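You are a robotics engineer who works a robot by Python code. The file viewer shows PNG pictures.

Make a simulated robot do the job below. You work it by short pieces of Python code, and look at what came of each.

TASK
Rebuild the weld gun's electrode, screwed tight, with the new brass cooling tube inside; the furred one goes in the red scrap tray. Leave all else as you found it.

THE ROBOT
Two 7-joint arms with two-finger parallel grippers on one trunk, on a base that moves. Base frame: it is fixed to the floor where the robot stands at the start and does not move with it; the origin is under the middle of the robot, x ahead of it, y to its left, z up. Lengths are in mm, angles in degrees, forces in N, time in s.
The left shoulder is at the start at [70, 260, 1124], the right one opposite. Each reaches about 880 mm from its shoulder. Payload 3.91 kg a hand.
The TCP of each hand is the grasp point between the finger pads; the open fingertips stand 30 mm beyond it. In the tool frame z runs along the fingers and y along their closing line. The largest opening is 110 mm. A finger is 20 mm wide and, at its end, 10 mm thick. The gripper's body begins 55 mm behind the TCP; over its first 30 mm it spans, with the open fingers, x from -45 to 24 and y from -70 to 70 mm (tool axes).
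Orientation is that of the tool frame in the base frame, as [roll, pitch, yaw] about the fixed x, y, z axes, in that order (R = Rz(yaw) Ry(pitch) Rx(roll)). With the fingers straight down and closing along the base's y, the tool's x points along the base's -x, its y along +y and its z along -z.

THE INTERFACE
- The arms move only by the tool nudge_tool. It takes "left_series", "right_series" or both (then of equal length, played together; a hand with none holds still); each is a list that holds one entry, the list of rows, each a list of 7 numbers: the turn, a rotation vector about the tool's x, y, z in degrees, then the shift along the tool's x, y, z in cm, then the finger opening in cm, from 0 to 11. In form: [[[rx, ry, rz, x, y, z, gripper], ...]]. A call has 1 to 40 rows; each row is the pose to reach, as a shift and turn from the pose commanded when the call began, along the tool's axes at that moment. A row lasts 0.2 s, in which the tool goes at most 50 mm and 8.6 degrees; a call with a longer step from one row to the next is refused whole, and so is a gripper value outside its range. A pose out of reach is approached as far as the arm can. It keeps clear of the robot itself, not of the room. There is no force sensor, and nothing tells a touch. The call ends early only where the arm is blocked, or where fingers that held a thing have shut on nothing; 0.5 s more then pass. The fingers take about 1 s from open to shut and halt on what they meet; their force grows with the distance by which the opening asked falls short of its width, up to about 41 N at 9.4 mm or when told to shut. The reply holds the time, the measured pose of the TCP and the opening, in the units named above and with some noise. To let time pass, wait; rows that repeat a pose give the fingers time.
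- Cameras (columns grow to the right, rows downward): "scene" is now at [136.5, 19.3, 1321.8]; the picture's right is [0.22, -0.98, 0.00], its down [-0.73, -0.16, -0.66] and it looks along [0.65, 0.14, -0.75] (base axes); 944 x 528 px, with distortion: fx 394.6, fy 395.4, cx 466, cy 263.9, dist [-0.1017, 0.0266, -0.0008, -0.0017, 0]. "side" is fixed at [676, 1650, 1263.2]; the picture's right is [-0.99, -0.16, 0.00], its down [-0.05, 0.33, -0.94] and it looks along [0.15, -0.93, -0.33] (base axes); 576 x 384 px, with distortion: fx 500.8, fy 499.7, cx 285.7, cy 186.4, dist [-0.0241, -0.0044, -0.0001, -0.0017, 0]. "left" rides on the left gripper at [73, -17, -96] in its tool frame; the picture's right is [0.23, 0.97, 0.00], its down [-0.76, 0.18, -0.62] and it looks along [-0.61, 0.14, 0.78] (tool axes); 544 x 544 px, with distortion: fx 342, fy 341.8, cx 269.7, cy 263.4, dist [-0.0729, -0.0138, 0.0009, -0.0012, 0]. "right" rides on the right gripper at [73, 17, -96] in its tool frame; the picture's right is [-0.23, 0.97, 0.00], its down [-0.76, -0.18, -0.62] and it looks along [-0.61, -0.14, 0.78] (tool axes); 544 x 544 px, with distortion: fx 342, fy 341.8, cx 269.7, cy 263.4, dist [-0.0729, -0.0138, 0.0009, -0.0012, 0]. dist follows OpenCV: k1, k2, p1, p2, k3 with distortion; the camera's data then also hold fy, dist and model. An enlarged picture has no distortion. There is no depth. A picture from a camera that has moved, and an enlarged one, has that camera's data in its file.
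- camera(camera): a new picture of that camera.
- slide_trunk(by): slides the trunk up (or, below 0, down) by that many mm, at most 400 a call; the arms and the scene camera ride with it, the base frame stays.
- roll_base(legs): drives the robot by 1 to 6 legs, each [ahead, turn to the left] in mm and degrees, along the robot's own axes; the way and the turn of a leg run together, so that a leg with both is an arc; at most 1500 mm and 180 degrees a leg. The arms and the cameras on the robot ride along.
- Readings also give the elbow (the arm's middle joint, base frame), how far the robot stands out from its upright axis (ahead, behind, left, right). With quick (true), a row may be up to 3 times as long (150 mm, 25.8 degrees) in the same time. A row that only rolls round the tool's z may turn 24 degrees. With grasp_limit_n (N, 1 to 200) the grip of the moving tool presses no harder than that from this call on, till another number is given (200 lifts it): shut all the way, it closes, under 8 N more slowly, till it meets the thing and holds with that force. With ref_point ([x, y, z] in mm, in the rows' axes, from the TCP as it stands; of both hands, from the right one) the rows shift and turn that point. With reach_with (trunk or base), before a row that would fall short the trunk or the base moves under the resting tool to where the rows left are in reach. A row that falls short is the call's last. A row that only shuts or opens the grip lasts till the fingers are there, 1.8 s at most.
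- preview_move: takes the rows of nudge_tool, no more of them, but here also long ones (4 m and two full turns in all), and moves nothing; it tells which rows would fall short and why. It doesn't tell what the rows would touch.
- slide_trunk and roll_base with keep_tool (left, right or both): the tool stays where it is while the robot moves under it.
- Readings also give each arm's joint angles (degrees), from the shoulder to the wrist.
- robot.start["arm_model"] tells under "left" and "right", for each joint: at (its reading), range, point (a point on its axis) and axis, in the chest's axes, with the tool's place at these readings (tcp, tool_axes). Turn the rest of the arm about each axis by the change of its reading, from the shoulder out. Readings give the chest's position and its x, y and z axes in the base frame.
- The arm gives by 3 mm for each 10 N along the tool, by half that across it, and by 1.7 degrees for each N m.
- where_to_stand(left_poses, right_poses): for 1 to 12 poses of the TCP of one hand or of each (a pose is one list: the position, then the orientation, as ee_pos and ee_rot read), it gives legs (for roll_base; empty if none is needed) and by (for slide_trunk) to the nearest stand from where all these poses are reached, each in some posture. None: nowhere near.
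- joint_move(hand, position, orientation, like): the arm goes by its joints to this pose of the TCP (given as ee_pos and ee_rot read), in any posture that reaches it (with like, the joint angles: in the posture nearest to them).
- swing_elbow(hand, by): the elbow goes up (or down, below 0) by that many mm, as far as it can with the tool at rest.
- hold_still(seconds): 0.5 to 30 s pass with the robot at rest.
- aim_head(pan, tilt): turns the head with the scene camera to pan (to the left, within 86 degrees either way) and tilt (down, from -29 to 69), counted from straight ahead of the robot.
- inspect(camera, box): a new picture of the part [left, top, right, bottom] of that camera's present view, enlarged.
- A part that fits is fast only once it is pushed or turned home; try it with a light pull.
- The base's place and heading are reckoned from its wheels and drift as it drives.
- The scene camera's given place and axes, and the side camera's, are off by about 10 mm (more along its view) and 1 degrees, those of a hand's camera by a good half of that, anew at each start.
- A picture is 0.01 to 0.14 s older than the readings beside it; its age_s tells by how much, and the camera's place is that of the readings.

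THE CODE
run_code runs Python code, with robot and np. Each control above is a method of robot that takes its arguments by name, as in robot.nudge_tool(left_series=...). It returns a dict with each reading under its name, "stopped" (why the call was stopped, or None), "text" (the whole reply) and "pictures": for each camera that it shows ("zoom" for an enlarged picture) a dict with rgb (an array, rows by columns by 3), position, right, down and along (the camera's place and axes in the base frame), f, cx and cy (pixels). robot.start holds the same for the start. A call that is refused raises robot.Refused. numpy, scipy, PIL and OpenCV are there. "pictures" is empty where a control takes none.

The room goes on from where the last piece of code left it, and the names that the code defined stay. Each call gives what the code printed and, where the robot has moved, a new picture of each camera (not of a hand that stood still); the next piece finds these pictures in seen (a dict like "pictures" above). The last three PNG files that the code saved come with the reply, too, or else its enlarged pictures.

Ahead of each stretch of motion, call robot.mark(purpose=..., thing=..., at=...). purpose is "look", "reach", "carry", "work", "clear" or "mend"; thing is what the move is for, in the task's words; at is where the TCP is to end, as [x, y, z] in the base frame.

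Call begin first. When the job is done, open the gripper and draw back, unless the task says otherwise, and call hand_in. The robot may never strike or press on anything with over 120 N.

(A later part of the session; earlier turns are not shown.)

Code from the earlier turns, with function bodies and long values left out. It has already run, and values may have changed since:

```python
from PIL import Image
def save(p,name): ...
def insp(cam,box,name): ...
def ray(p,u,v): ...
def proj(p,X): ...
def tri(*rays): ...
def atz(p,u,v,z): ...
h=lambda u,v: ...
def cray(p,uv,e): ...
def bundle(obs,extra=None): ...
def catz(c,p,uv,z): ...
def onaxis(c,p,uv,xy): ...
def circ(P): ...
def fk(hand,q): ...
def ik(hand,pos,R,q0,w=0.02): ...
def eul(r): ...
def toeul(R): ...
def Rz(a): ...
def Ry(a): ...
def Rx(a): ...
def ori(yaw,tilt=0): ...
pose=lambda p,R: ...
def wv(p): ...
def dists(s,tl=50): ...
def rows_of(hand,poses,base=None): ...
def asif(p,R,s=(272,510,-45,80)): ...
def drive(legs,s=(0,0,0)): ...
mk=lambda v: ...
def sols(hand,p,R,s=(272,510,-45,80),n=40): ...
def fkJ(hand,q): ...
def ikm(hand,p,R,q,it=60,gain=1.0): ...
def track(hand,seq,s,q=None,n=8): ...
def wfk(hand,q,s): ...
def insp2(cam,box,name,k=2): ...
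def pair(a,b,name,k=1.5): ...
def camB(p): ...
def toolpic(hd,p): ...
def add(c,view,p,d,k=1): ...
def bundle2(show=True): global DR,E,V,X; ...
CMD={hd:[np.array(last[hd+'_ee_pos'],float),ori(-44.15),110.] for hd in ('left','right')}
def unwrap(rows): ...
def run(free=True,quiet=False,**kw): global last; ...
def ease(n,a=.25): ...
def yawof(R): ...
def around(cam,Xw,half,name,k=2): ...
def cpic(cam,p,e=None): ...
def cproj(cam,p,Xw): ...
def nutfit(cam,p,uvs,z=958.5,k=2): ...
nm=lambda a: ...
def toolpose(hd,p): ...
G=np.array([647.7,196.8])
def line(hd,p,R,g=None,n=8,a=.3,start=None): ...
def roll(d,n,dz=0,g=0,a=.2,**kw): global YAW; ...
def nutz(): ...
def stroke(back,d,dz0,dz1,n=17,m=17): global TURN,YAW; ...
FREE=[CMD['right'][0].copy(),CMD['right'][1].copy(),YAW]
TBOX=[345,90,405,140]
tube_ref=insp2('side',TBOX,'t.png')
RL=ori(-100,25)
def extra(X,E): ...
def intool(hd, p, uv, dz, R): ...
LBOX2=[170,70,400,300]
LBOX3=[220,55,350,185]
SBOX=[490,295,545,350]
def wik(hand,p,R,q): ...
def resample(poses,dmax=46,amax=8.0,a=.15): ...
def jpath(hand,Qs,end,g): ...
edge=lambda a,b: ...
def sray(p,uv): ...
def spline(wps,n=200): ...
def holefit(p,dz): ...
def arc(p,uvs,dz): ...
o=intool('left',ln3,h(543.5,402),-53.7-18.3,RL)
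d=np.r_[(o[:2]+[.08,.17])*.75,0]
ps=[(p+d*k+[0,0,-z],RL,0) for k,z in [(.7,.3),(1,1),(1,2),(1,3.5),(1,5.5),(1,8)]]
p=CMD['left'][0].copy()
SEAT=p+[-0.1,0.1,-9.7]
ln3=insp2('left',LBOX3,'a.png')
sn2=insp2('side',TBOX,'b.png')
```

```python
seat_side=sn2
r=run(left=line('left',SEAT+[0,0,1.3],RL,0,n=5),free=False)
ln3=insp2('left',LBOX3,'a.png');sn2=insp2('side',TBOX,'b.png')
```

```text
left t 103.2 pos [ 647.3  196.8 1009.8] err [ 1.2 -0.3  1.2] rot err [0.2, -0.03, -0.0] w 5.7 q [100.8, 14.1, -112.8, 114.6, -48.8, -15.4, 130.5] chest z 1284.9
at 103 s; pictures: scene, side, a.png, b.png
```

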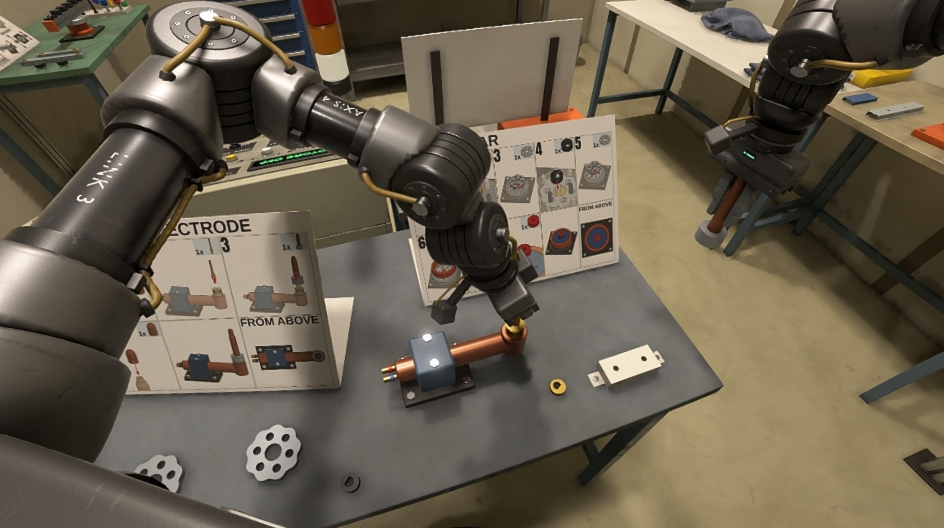

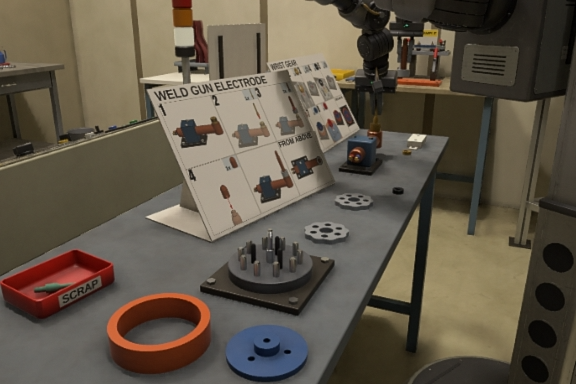

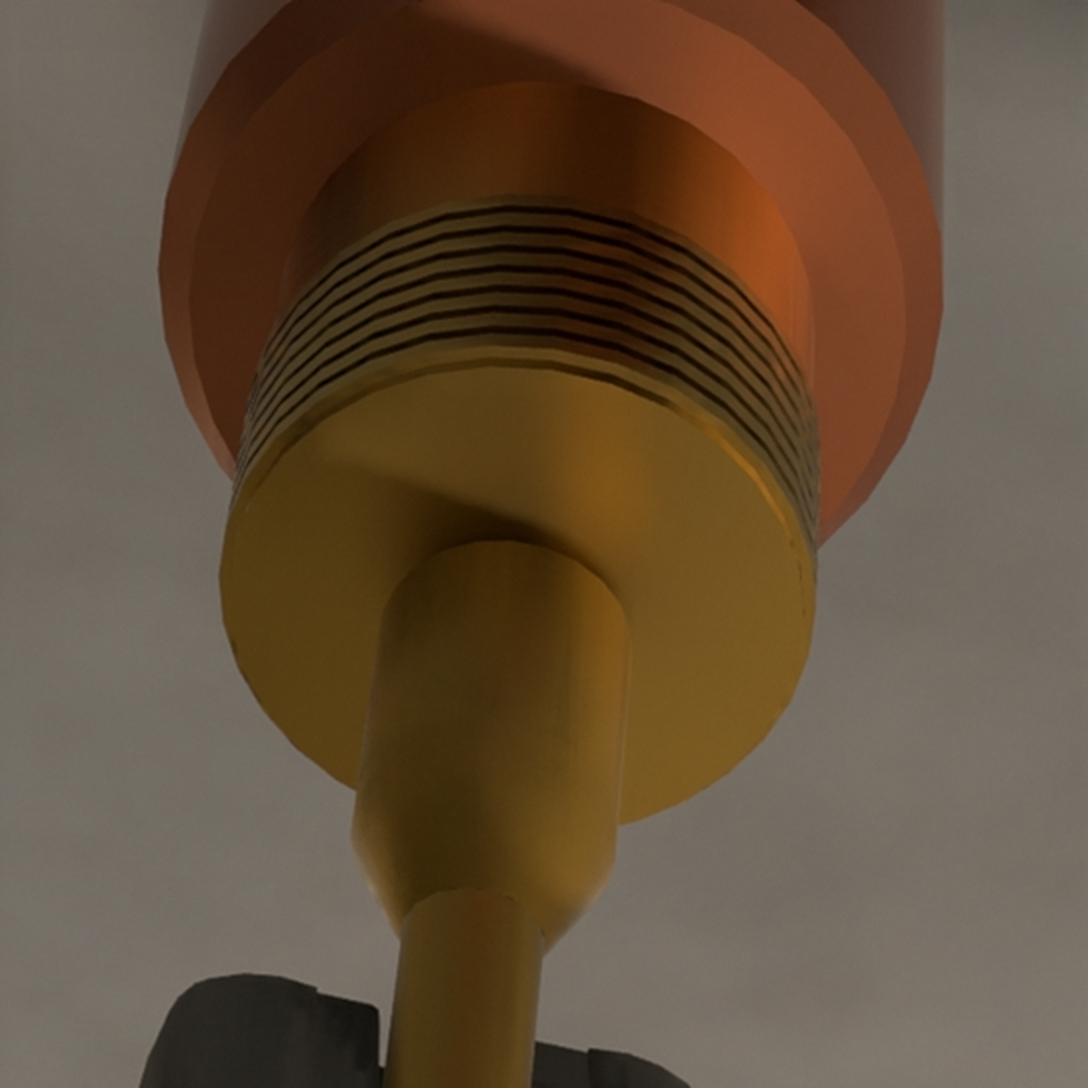

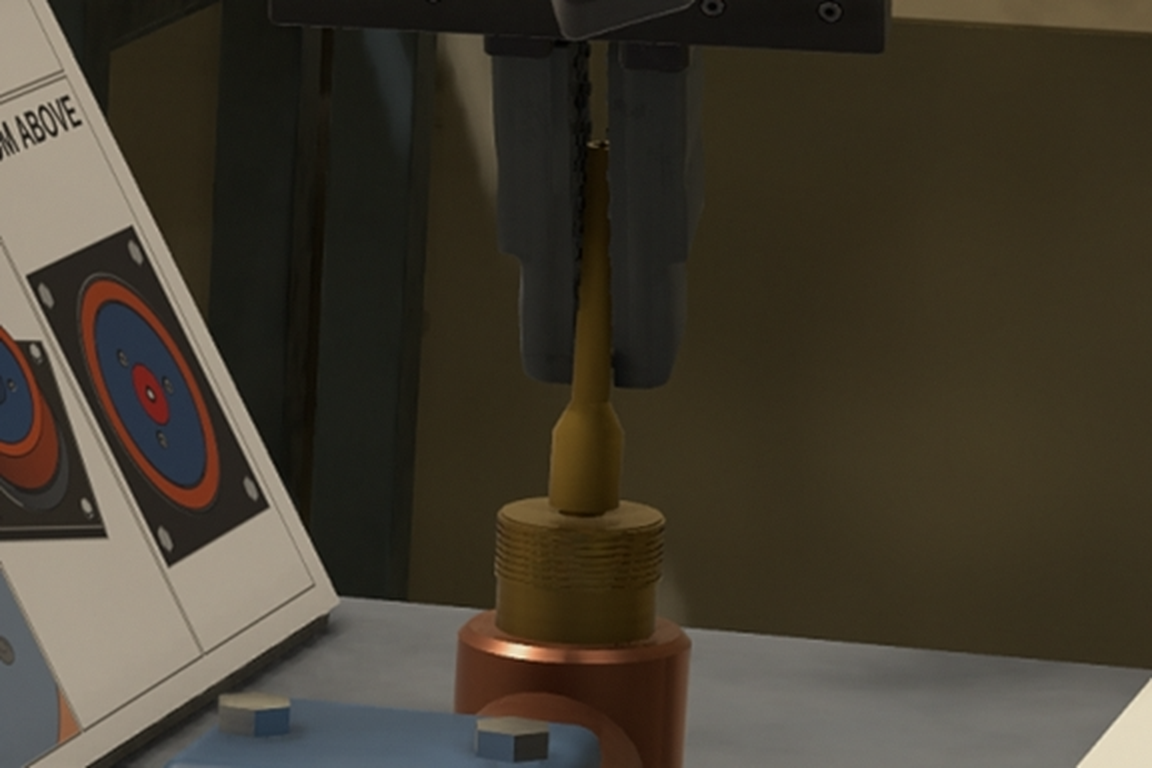

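```python
SEAT=SEAT+[0.3,0,-0.3]
r=run(left=line('left',SEAT+[0,0,20],RL,0,n=6),free=False)
ln3=insp2('left',LBOX3,'a.png');sn2=insp2('side',TBOX,'b.png')
```

```text
left t 104.7 pos [ 647.1  196.3 1027. ] err [ 0.7 -0.8  0. ] rot err [0.2, -0.03, 0.1] w 5.7 q [103.6, 14.3, -112.5, 115.5, -49.0, -13.2, 132.1] chest z 1283.1
at 105 s; pictures: scene, left, side, a.png, b.png
```

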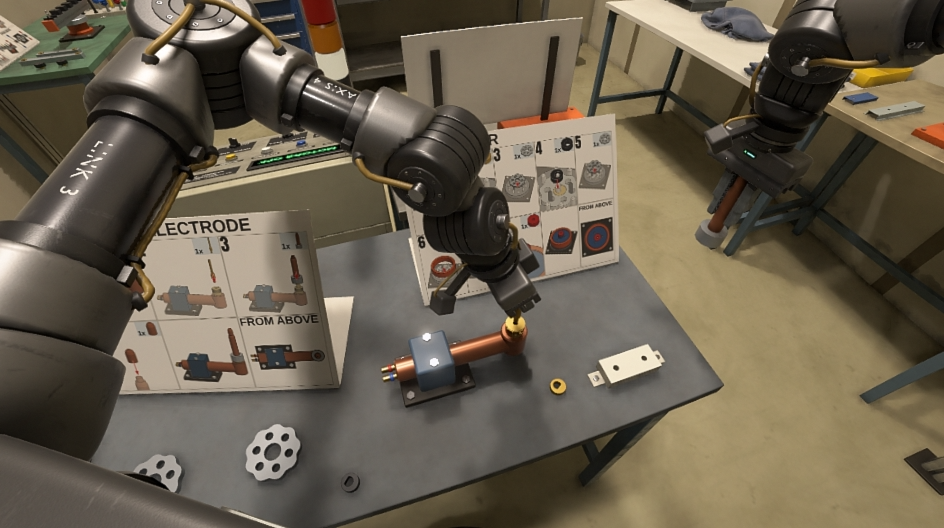

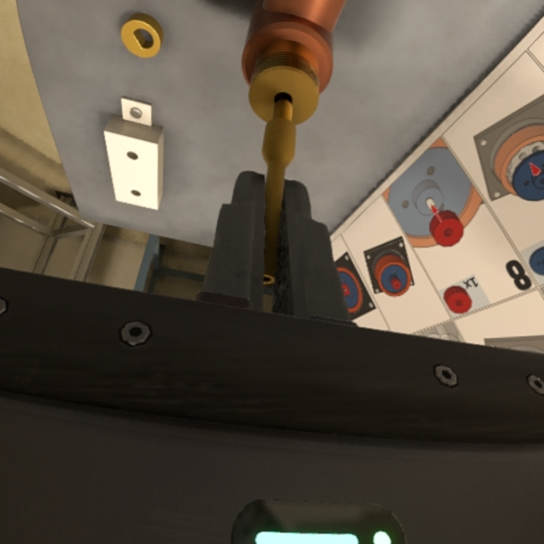

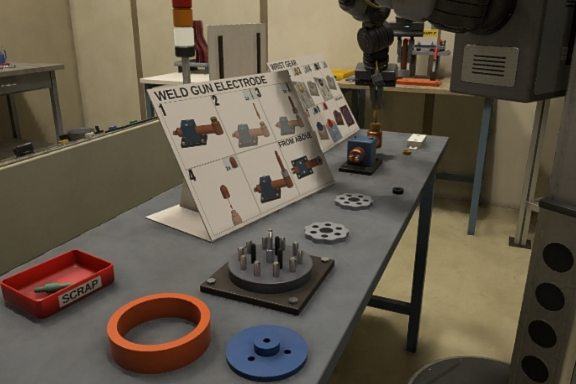

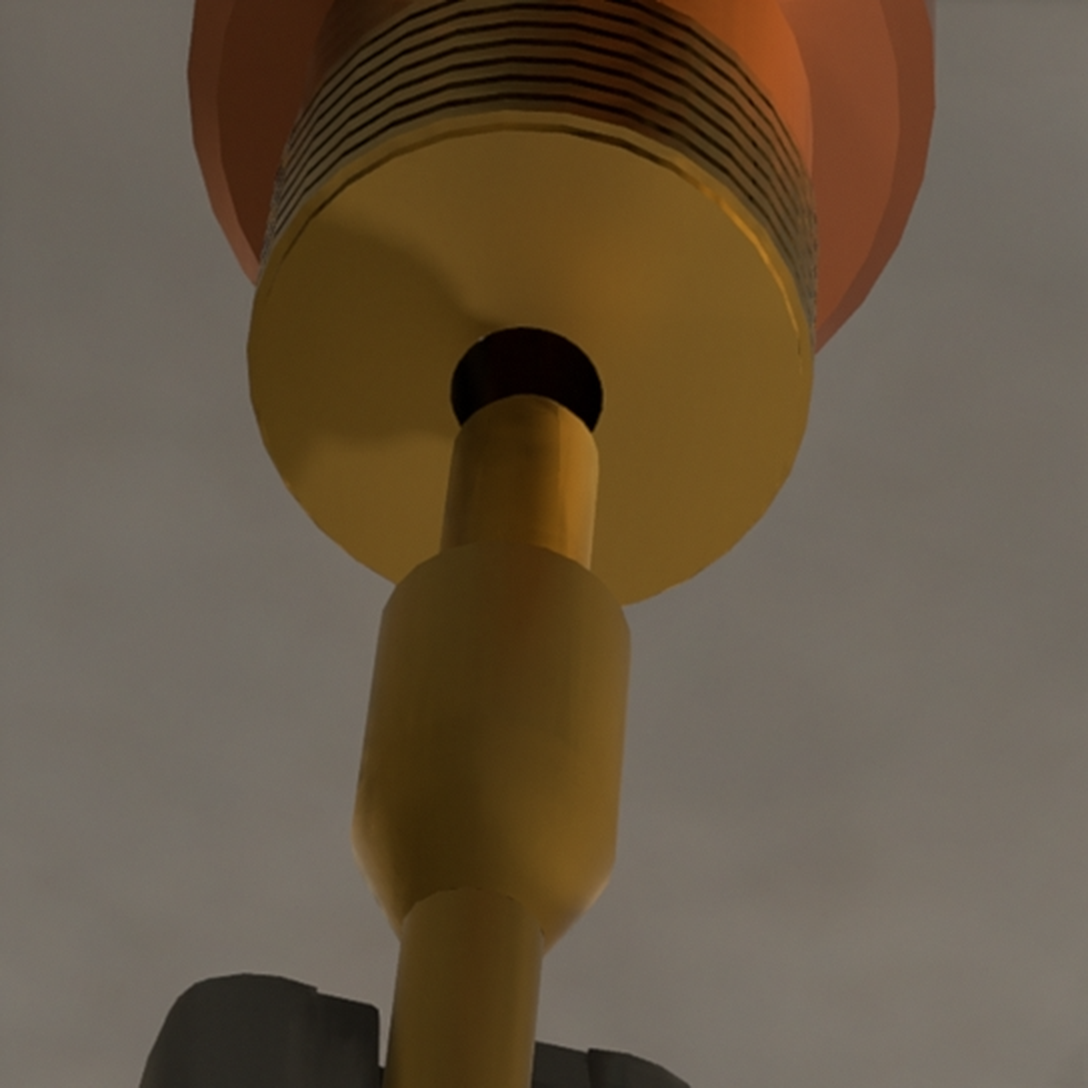

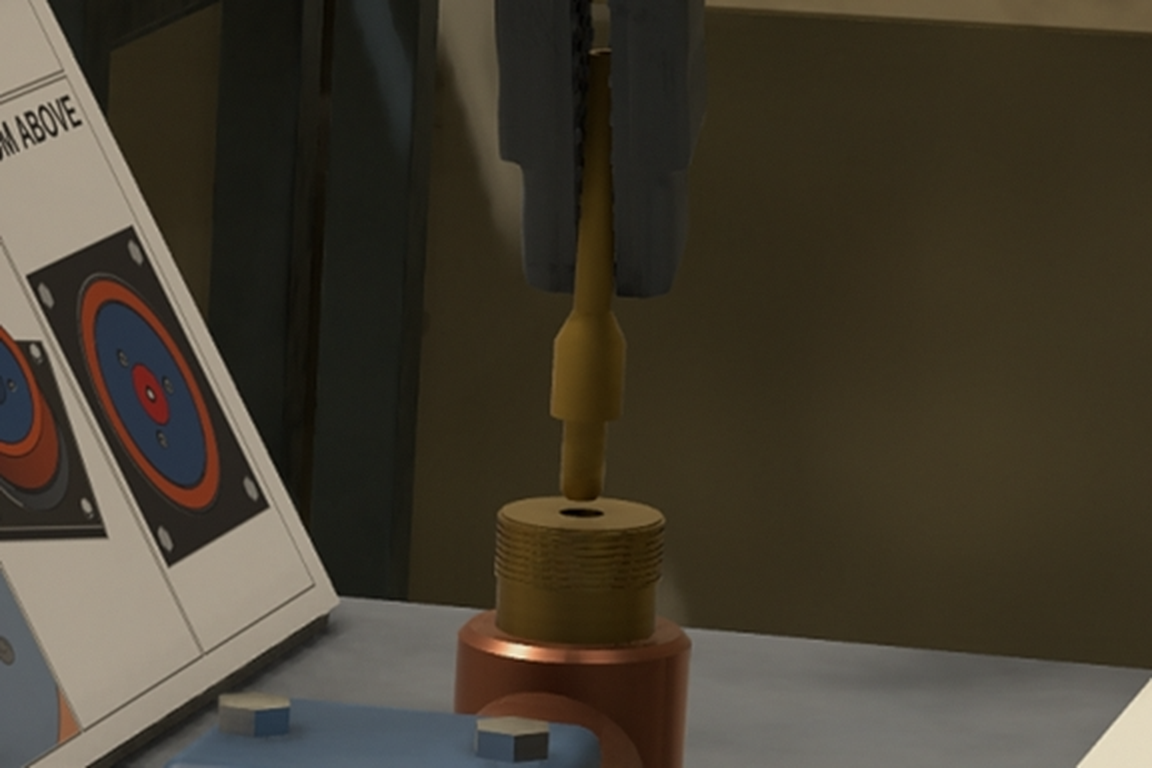

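```python
print(intool('left',ln3,h(526.5,394),-53.7-19,RL).round(2).tolist())
ps=[(SEAT+[0,0,z],RL,0) for z in (19,17,15,12.5,9,5,1,-3,-7,-10,-11)]
r=run(left=ps,free=False)
ln3=insp2('left',LBOX3,'a.png');sn2=insp2('side',TBOX,'b.png')
```

```text
[-0.39, 0.41, -72.7]
left t 107.1 pos [ 646.7  196.5 1008.8] err [ 0.3 -0.6 12.8] rot err [-0.36, -0.3, 0.17] w 5.7 q [100.8, 14.0, -113.2, 114.4, -48.3, -15.7, 130.3] chest z 1285.3
at 107 s; pictures: scene, left, side, a.png, b.png
```

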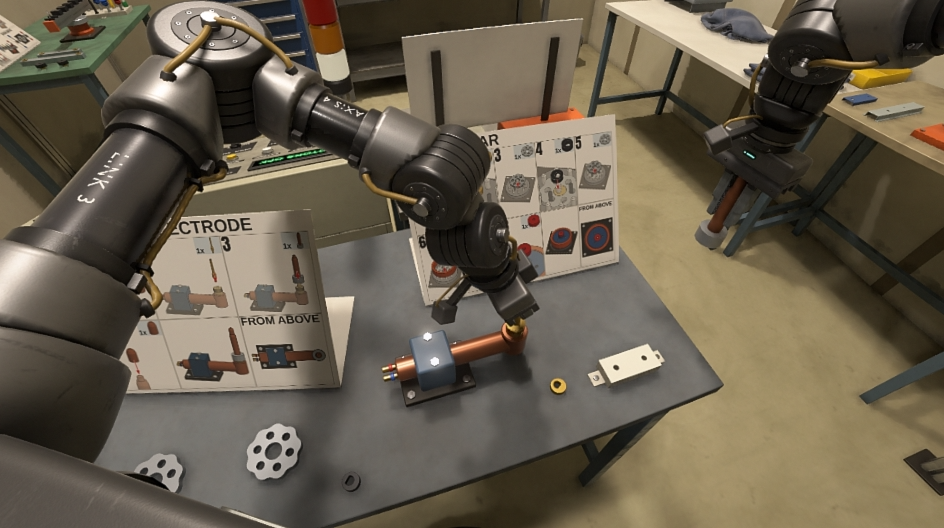

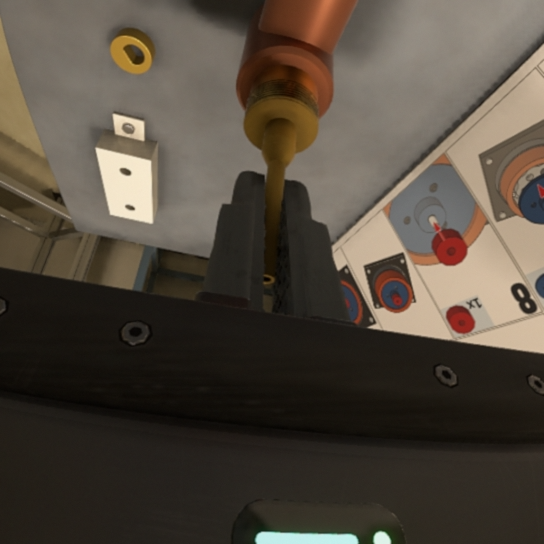

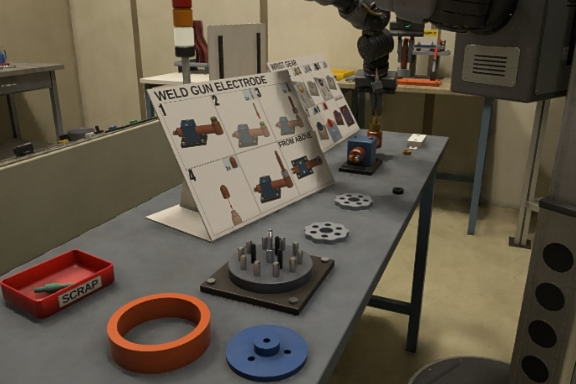

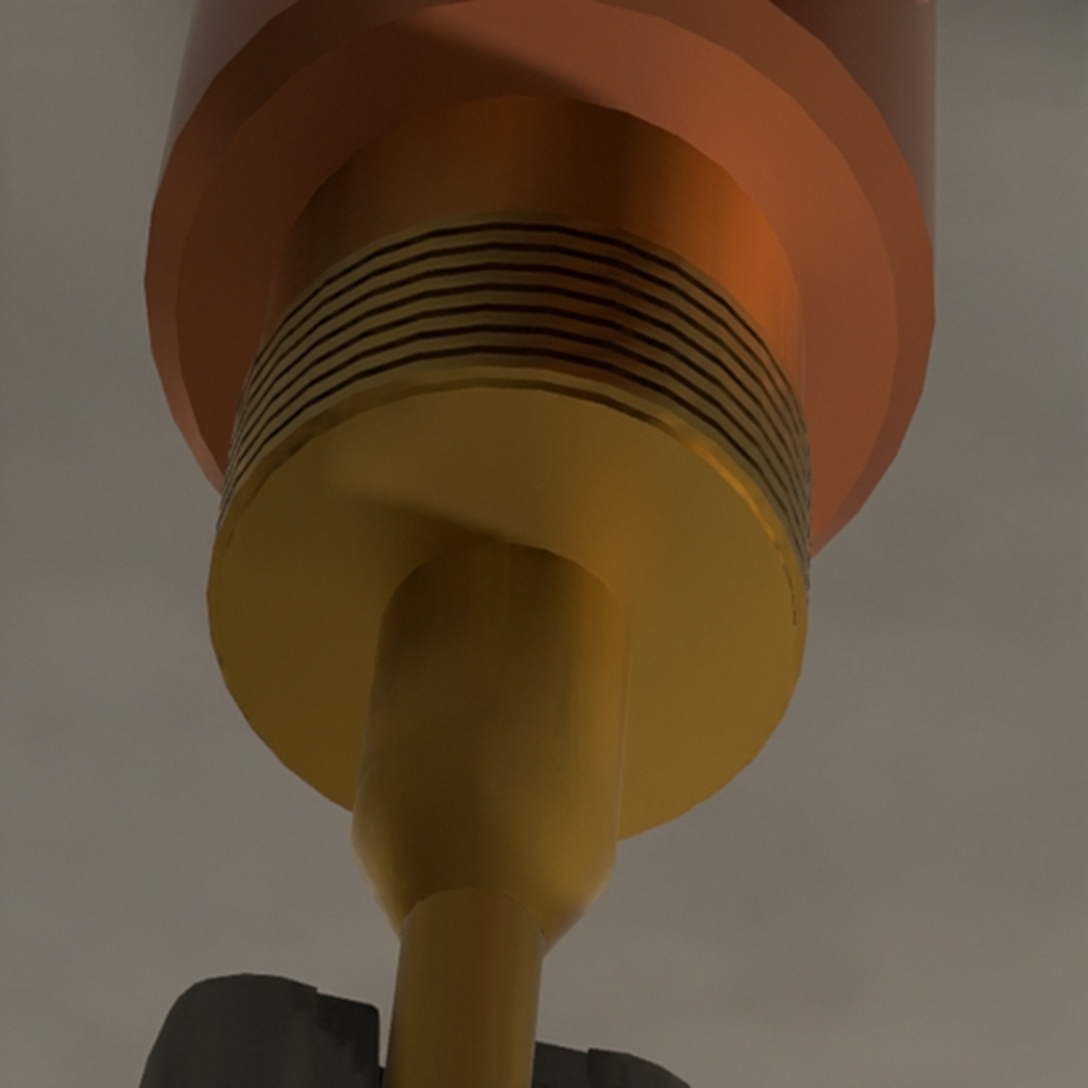

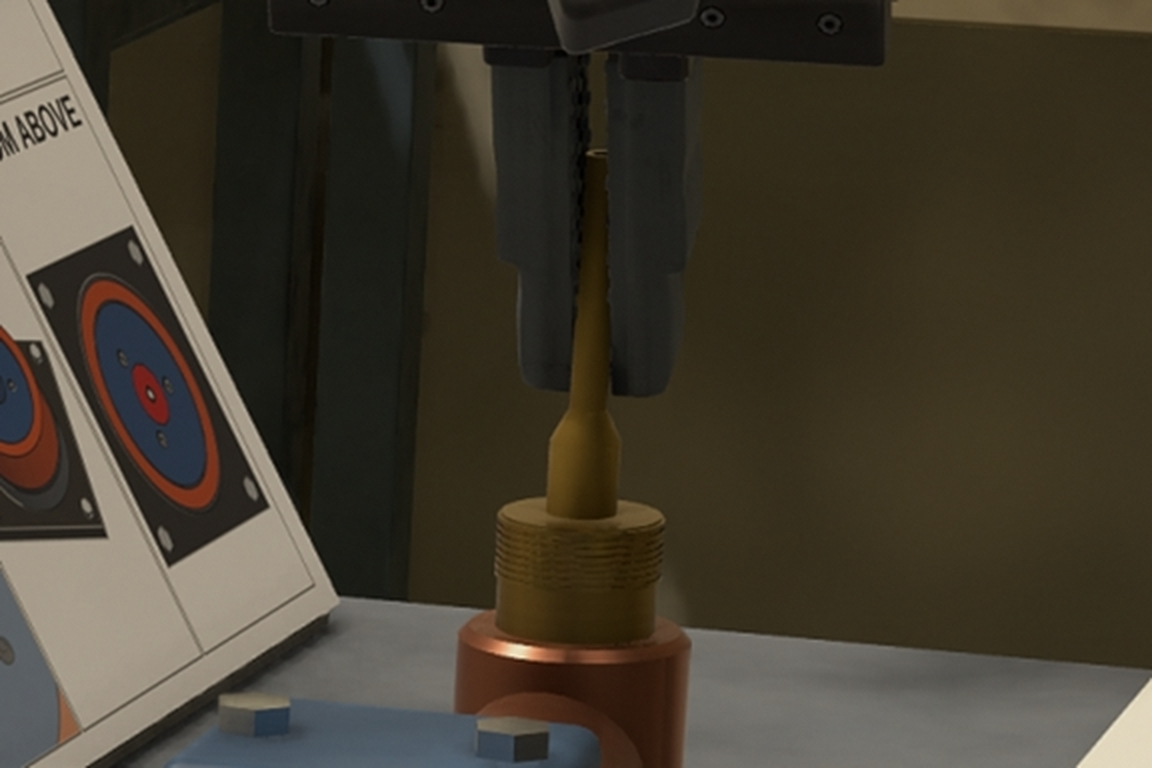

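```python
r=run(left=line('left',SEAT+[0.2,0,-2.5],RL,0,n=3),free=False)
p=SEAT+[0.2,0,0]
r=run(left=[(p+[0,0,z],RL,0) for z in (-2.2,-1.8,-1.2,-0.4,0.8,2.2,3.5)],free=False,grasp_limit_n=1)
ln3=insp2('left',LBOX3,'a.png');sn2=insp2('side',TBOX,'b.png')
```

```text
left t 107.9 pos [ 646.9  196.2 1008.8] err [ 0.3 -0.9  4.3] rot err [-0.0, -0.0, 0.2] w 5.7 q [100.9, 14.1, -113.0, 114.5, -48.5, -15.2, 130.4] chest z 1284.8
left t 109.6 pos [ 647.1  197.1 1012.6] err [ 0.5 -0.   2.1] rot err [0.02, 0.09, -0.04] w 6.7 q [101.1, 14.2, -112.7, 114.7, -48.7, -15.0, 130.6] chest z 1283.8
at 110 s; pictures: scene, left, side, a.png, b.png
```

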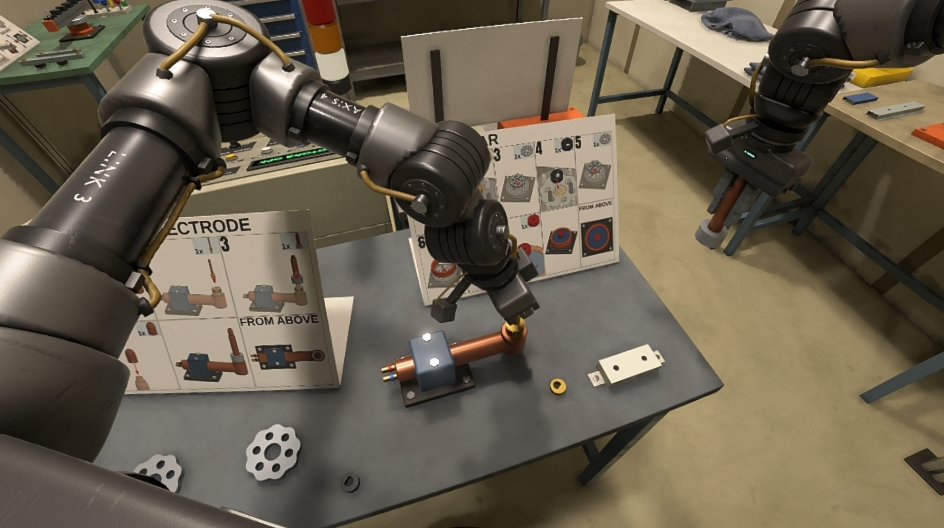

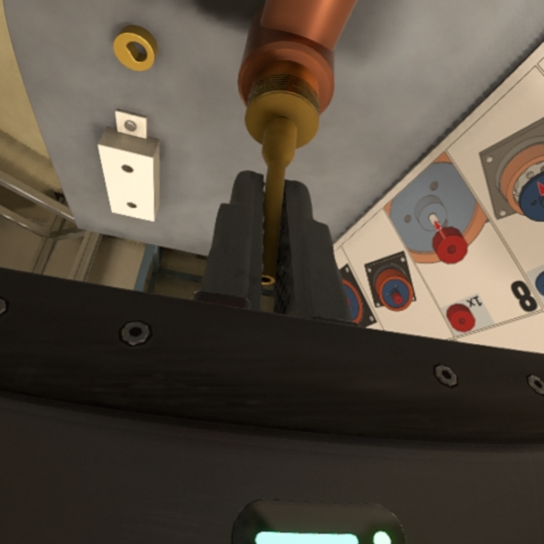

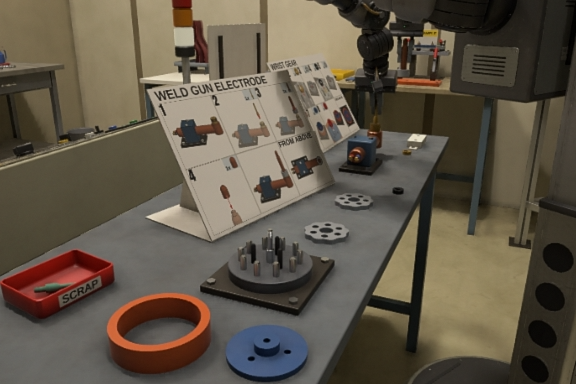

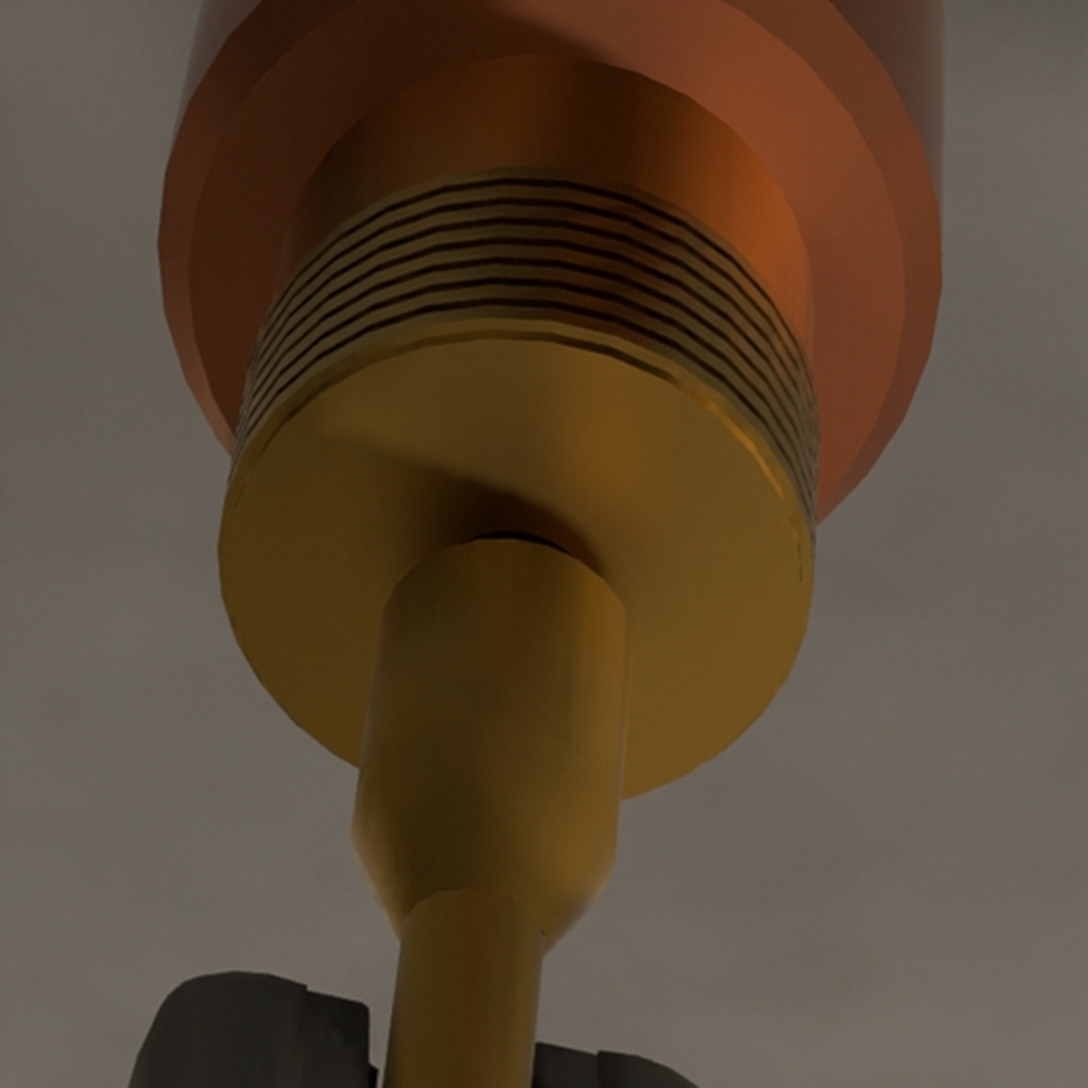

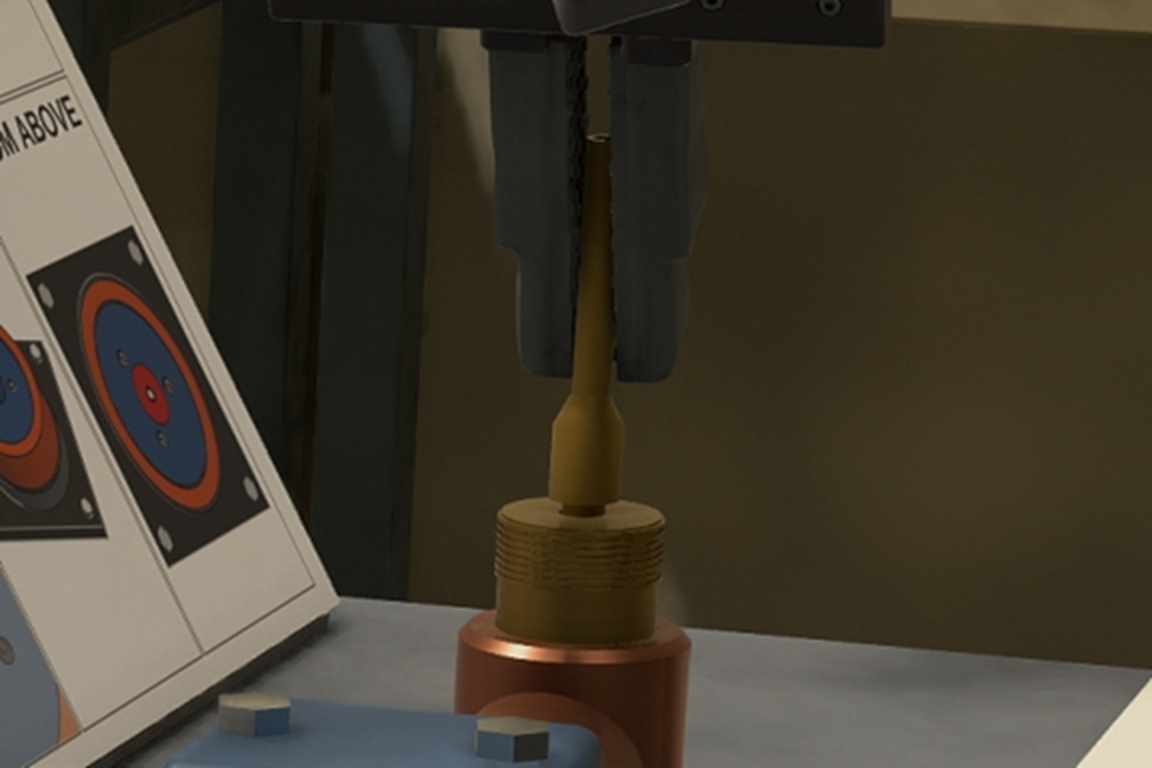

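```python
ps=[(SEAT+[0,0,z],RL,0) for z in (5,9,14,18,20,19,17,15,12.5,9,5,1,-3,-6,-7,-6,-3.5,-2.5)]
r=run(left=ps,free=False,grasp_limit_n=200)
sn2=insp2('side',TBOX,'c.png')
if abs(r['left_ee_pos'][2]-1008)<3.5:
    robot.mark(purpose='clear',thing='new brass cooling tube',at=[760,400,1200])
    r=run(left=[(SEAT+[0,0,-2.5],RL,26)],free=False)
ln3=insp2('left',LBOX2,'a.png');sn2=insp2('side',TBOX,'b.png')
im=np.hstack([tube_ref['rgb'][60:300,230:360],sn2['rgb'][60:300,230:360]]);Image.fromarray(im).resize((1040,960),Image.LANCZOS).save('c.png')
```

```text
left t 113.2 pos [ 648.2  197.3 1007. ] err [1.8 0.2 2.5] rot err [-0.18, 0.12, 0.16] w 5.6 q [100.7, 14.2, -113.1, 114.5, -48.3, -15.5, 130.3] chest z 1283.3
left t 114.0 pos [ 646.9  196.8 1005.4] err [ 0.5 -0.3  0.9] rot err [0.03, 0.18, 0.02] w 25.4 q [100.3, 14.2, -113.2, 114.4, -48.2, -15.8, 130.1] chest z 1283.3
at 114 s; pictures: scene, left, side, a.png, b.png, c.png
```

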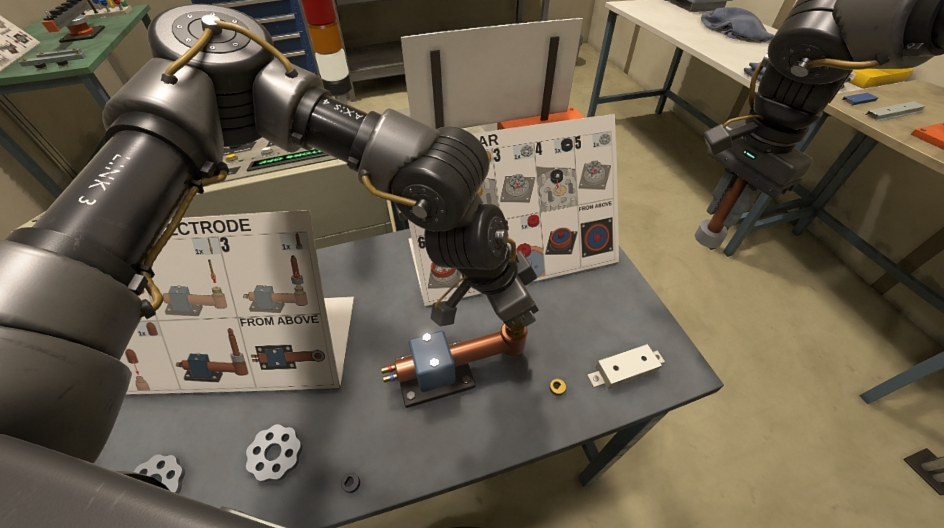

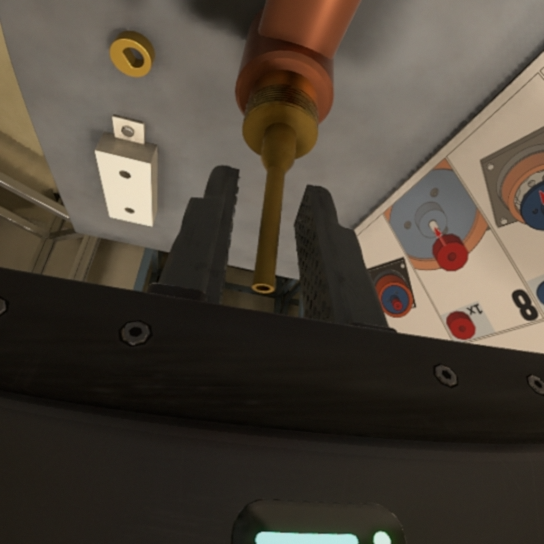

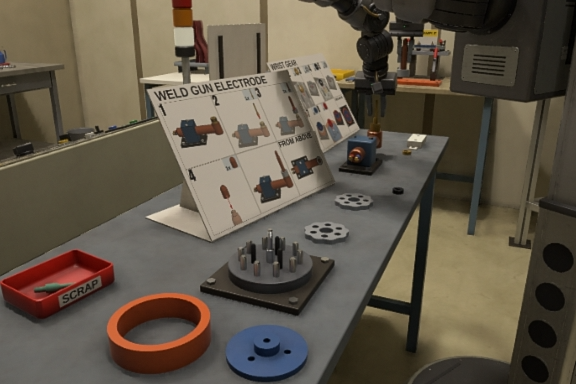

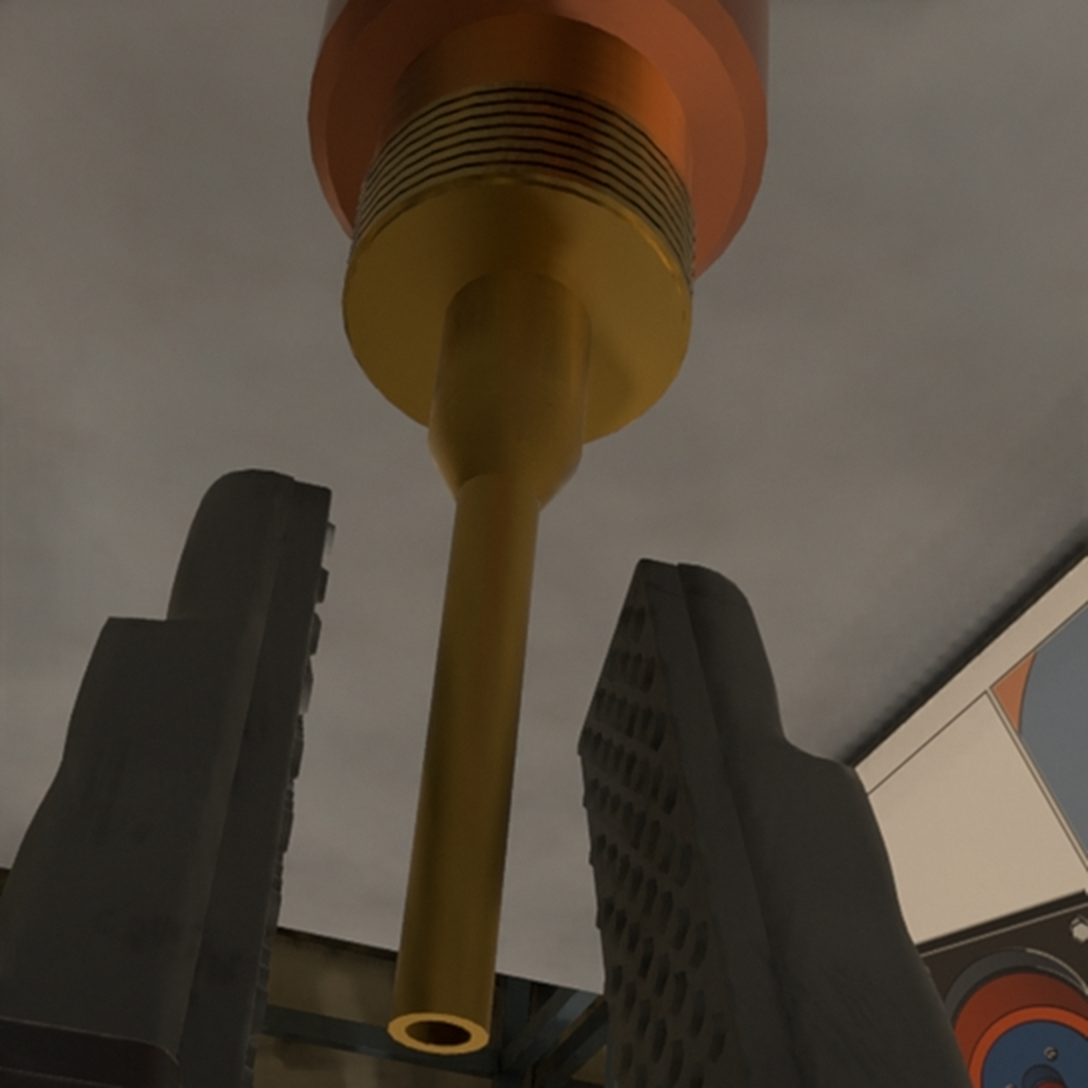

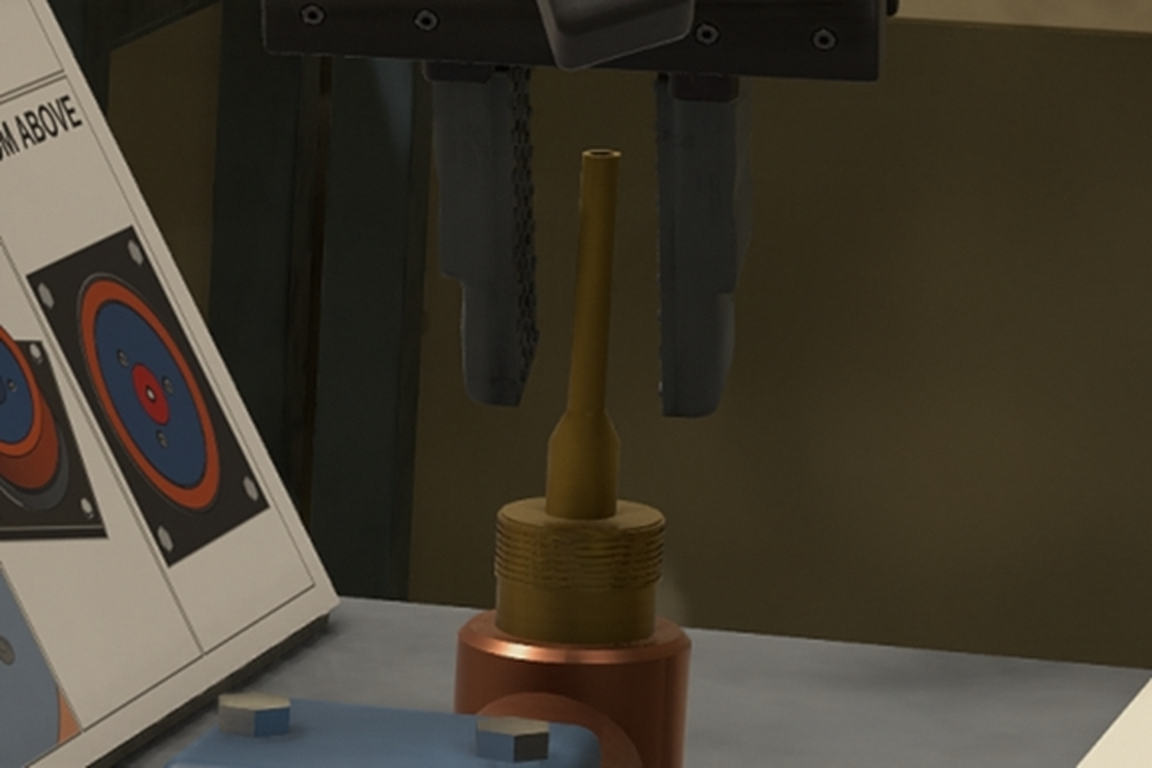

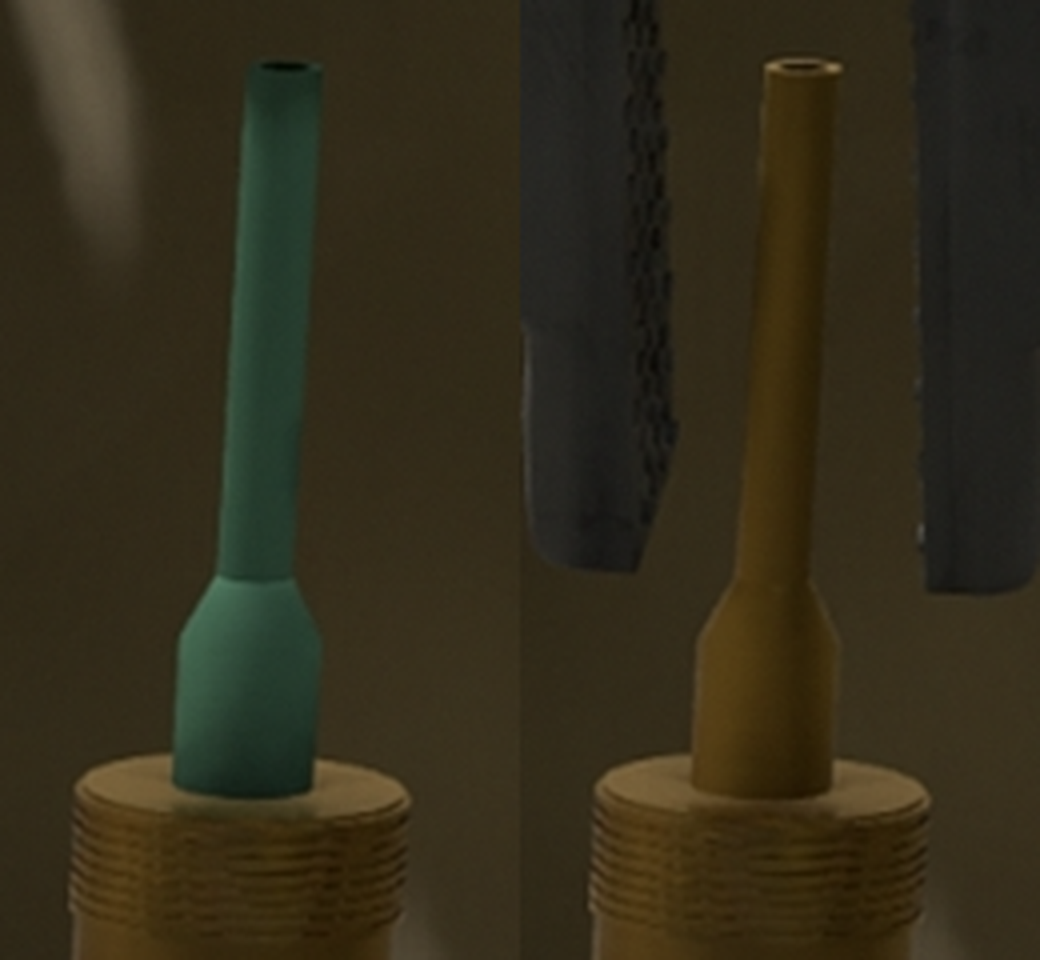

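```python
p=CMD['left'][0].copy();LP=np.array([810,385,1215.])
pl=resample(spline([(p,RL,26),(p-70*RL[:,2],RL,40),([720,285,1160],ori(-98,27),70),(LP,ori(-95,30),100)]),32,8,.25)
n=len(pl);pr=[tuple(CMD['right'])]*5+line('right',FREE[0]+[0,0,96],FREE[1],0,n=14,a=.35)
pl+=[pl[-1]]*(len(pr)-n)
pv=robot.preview_move(left_series=[rows_of('left',pl)],right_series=[rows_of('right',pr)])['text'];print(n,pv,[round(np.linalg.norm((a[0]-b[0])[:2])) for a,b in zip(pl,pr)])
if 'every row' in pv:
    robot.mark(purpose='carry',thing="weld gun's electrode",at=[647.7,196.8,1020])
    r=run(left=pl,right=pr,free=False)
    print(toolpose('right',r['pictures']['right'])[0] if 'right' in r['pictures'] else '')
    EBOX=[335,65,415,140]
    e1=insp2('side',EBOX,'a.png');e2=insp2('right',[210,70,350,210],'b.png');e3=around('left',[*G,1010],60,'c.png')
```

```text
15 every row is in reach [321, 326, 334, 346, 361, 374, 382, 385, 384, 378, 372, 364, 350, 328, 301, 278, 262, 252, 249]
left t 118.2 pos [ 810.5  384.4 1215.4] err [ 0.5 -0.6  0.4] rot err [0.31, 0.06, 0.05] w 99.7 q [130.5, 57.5, -108.6, 127.5, -60.7, 15.7, 116.4] chest z 1284.8
right t 118.2 pos [ 647.1  196.8 1119.8] err [-0.6  0.   1.2] rot err [-0.06, 0.08, 0.0] w 20.8 q [125.6, -6.8, -122.8, 95.8, -49.4, 31.7, -157.4] chest z 1284.8
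at 118 s; pictures: scene, right, left, side, a.png, b.png, c.png
```

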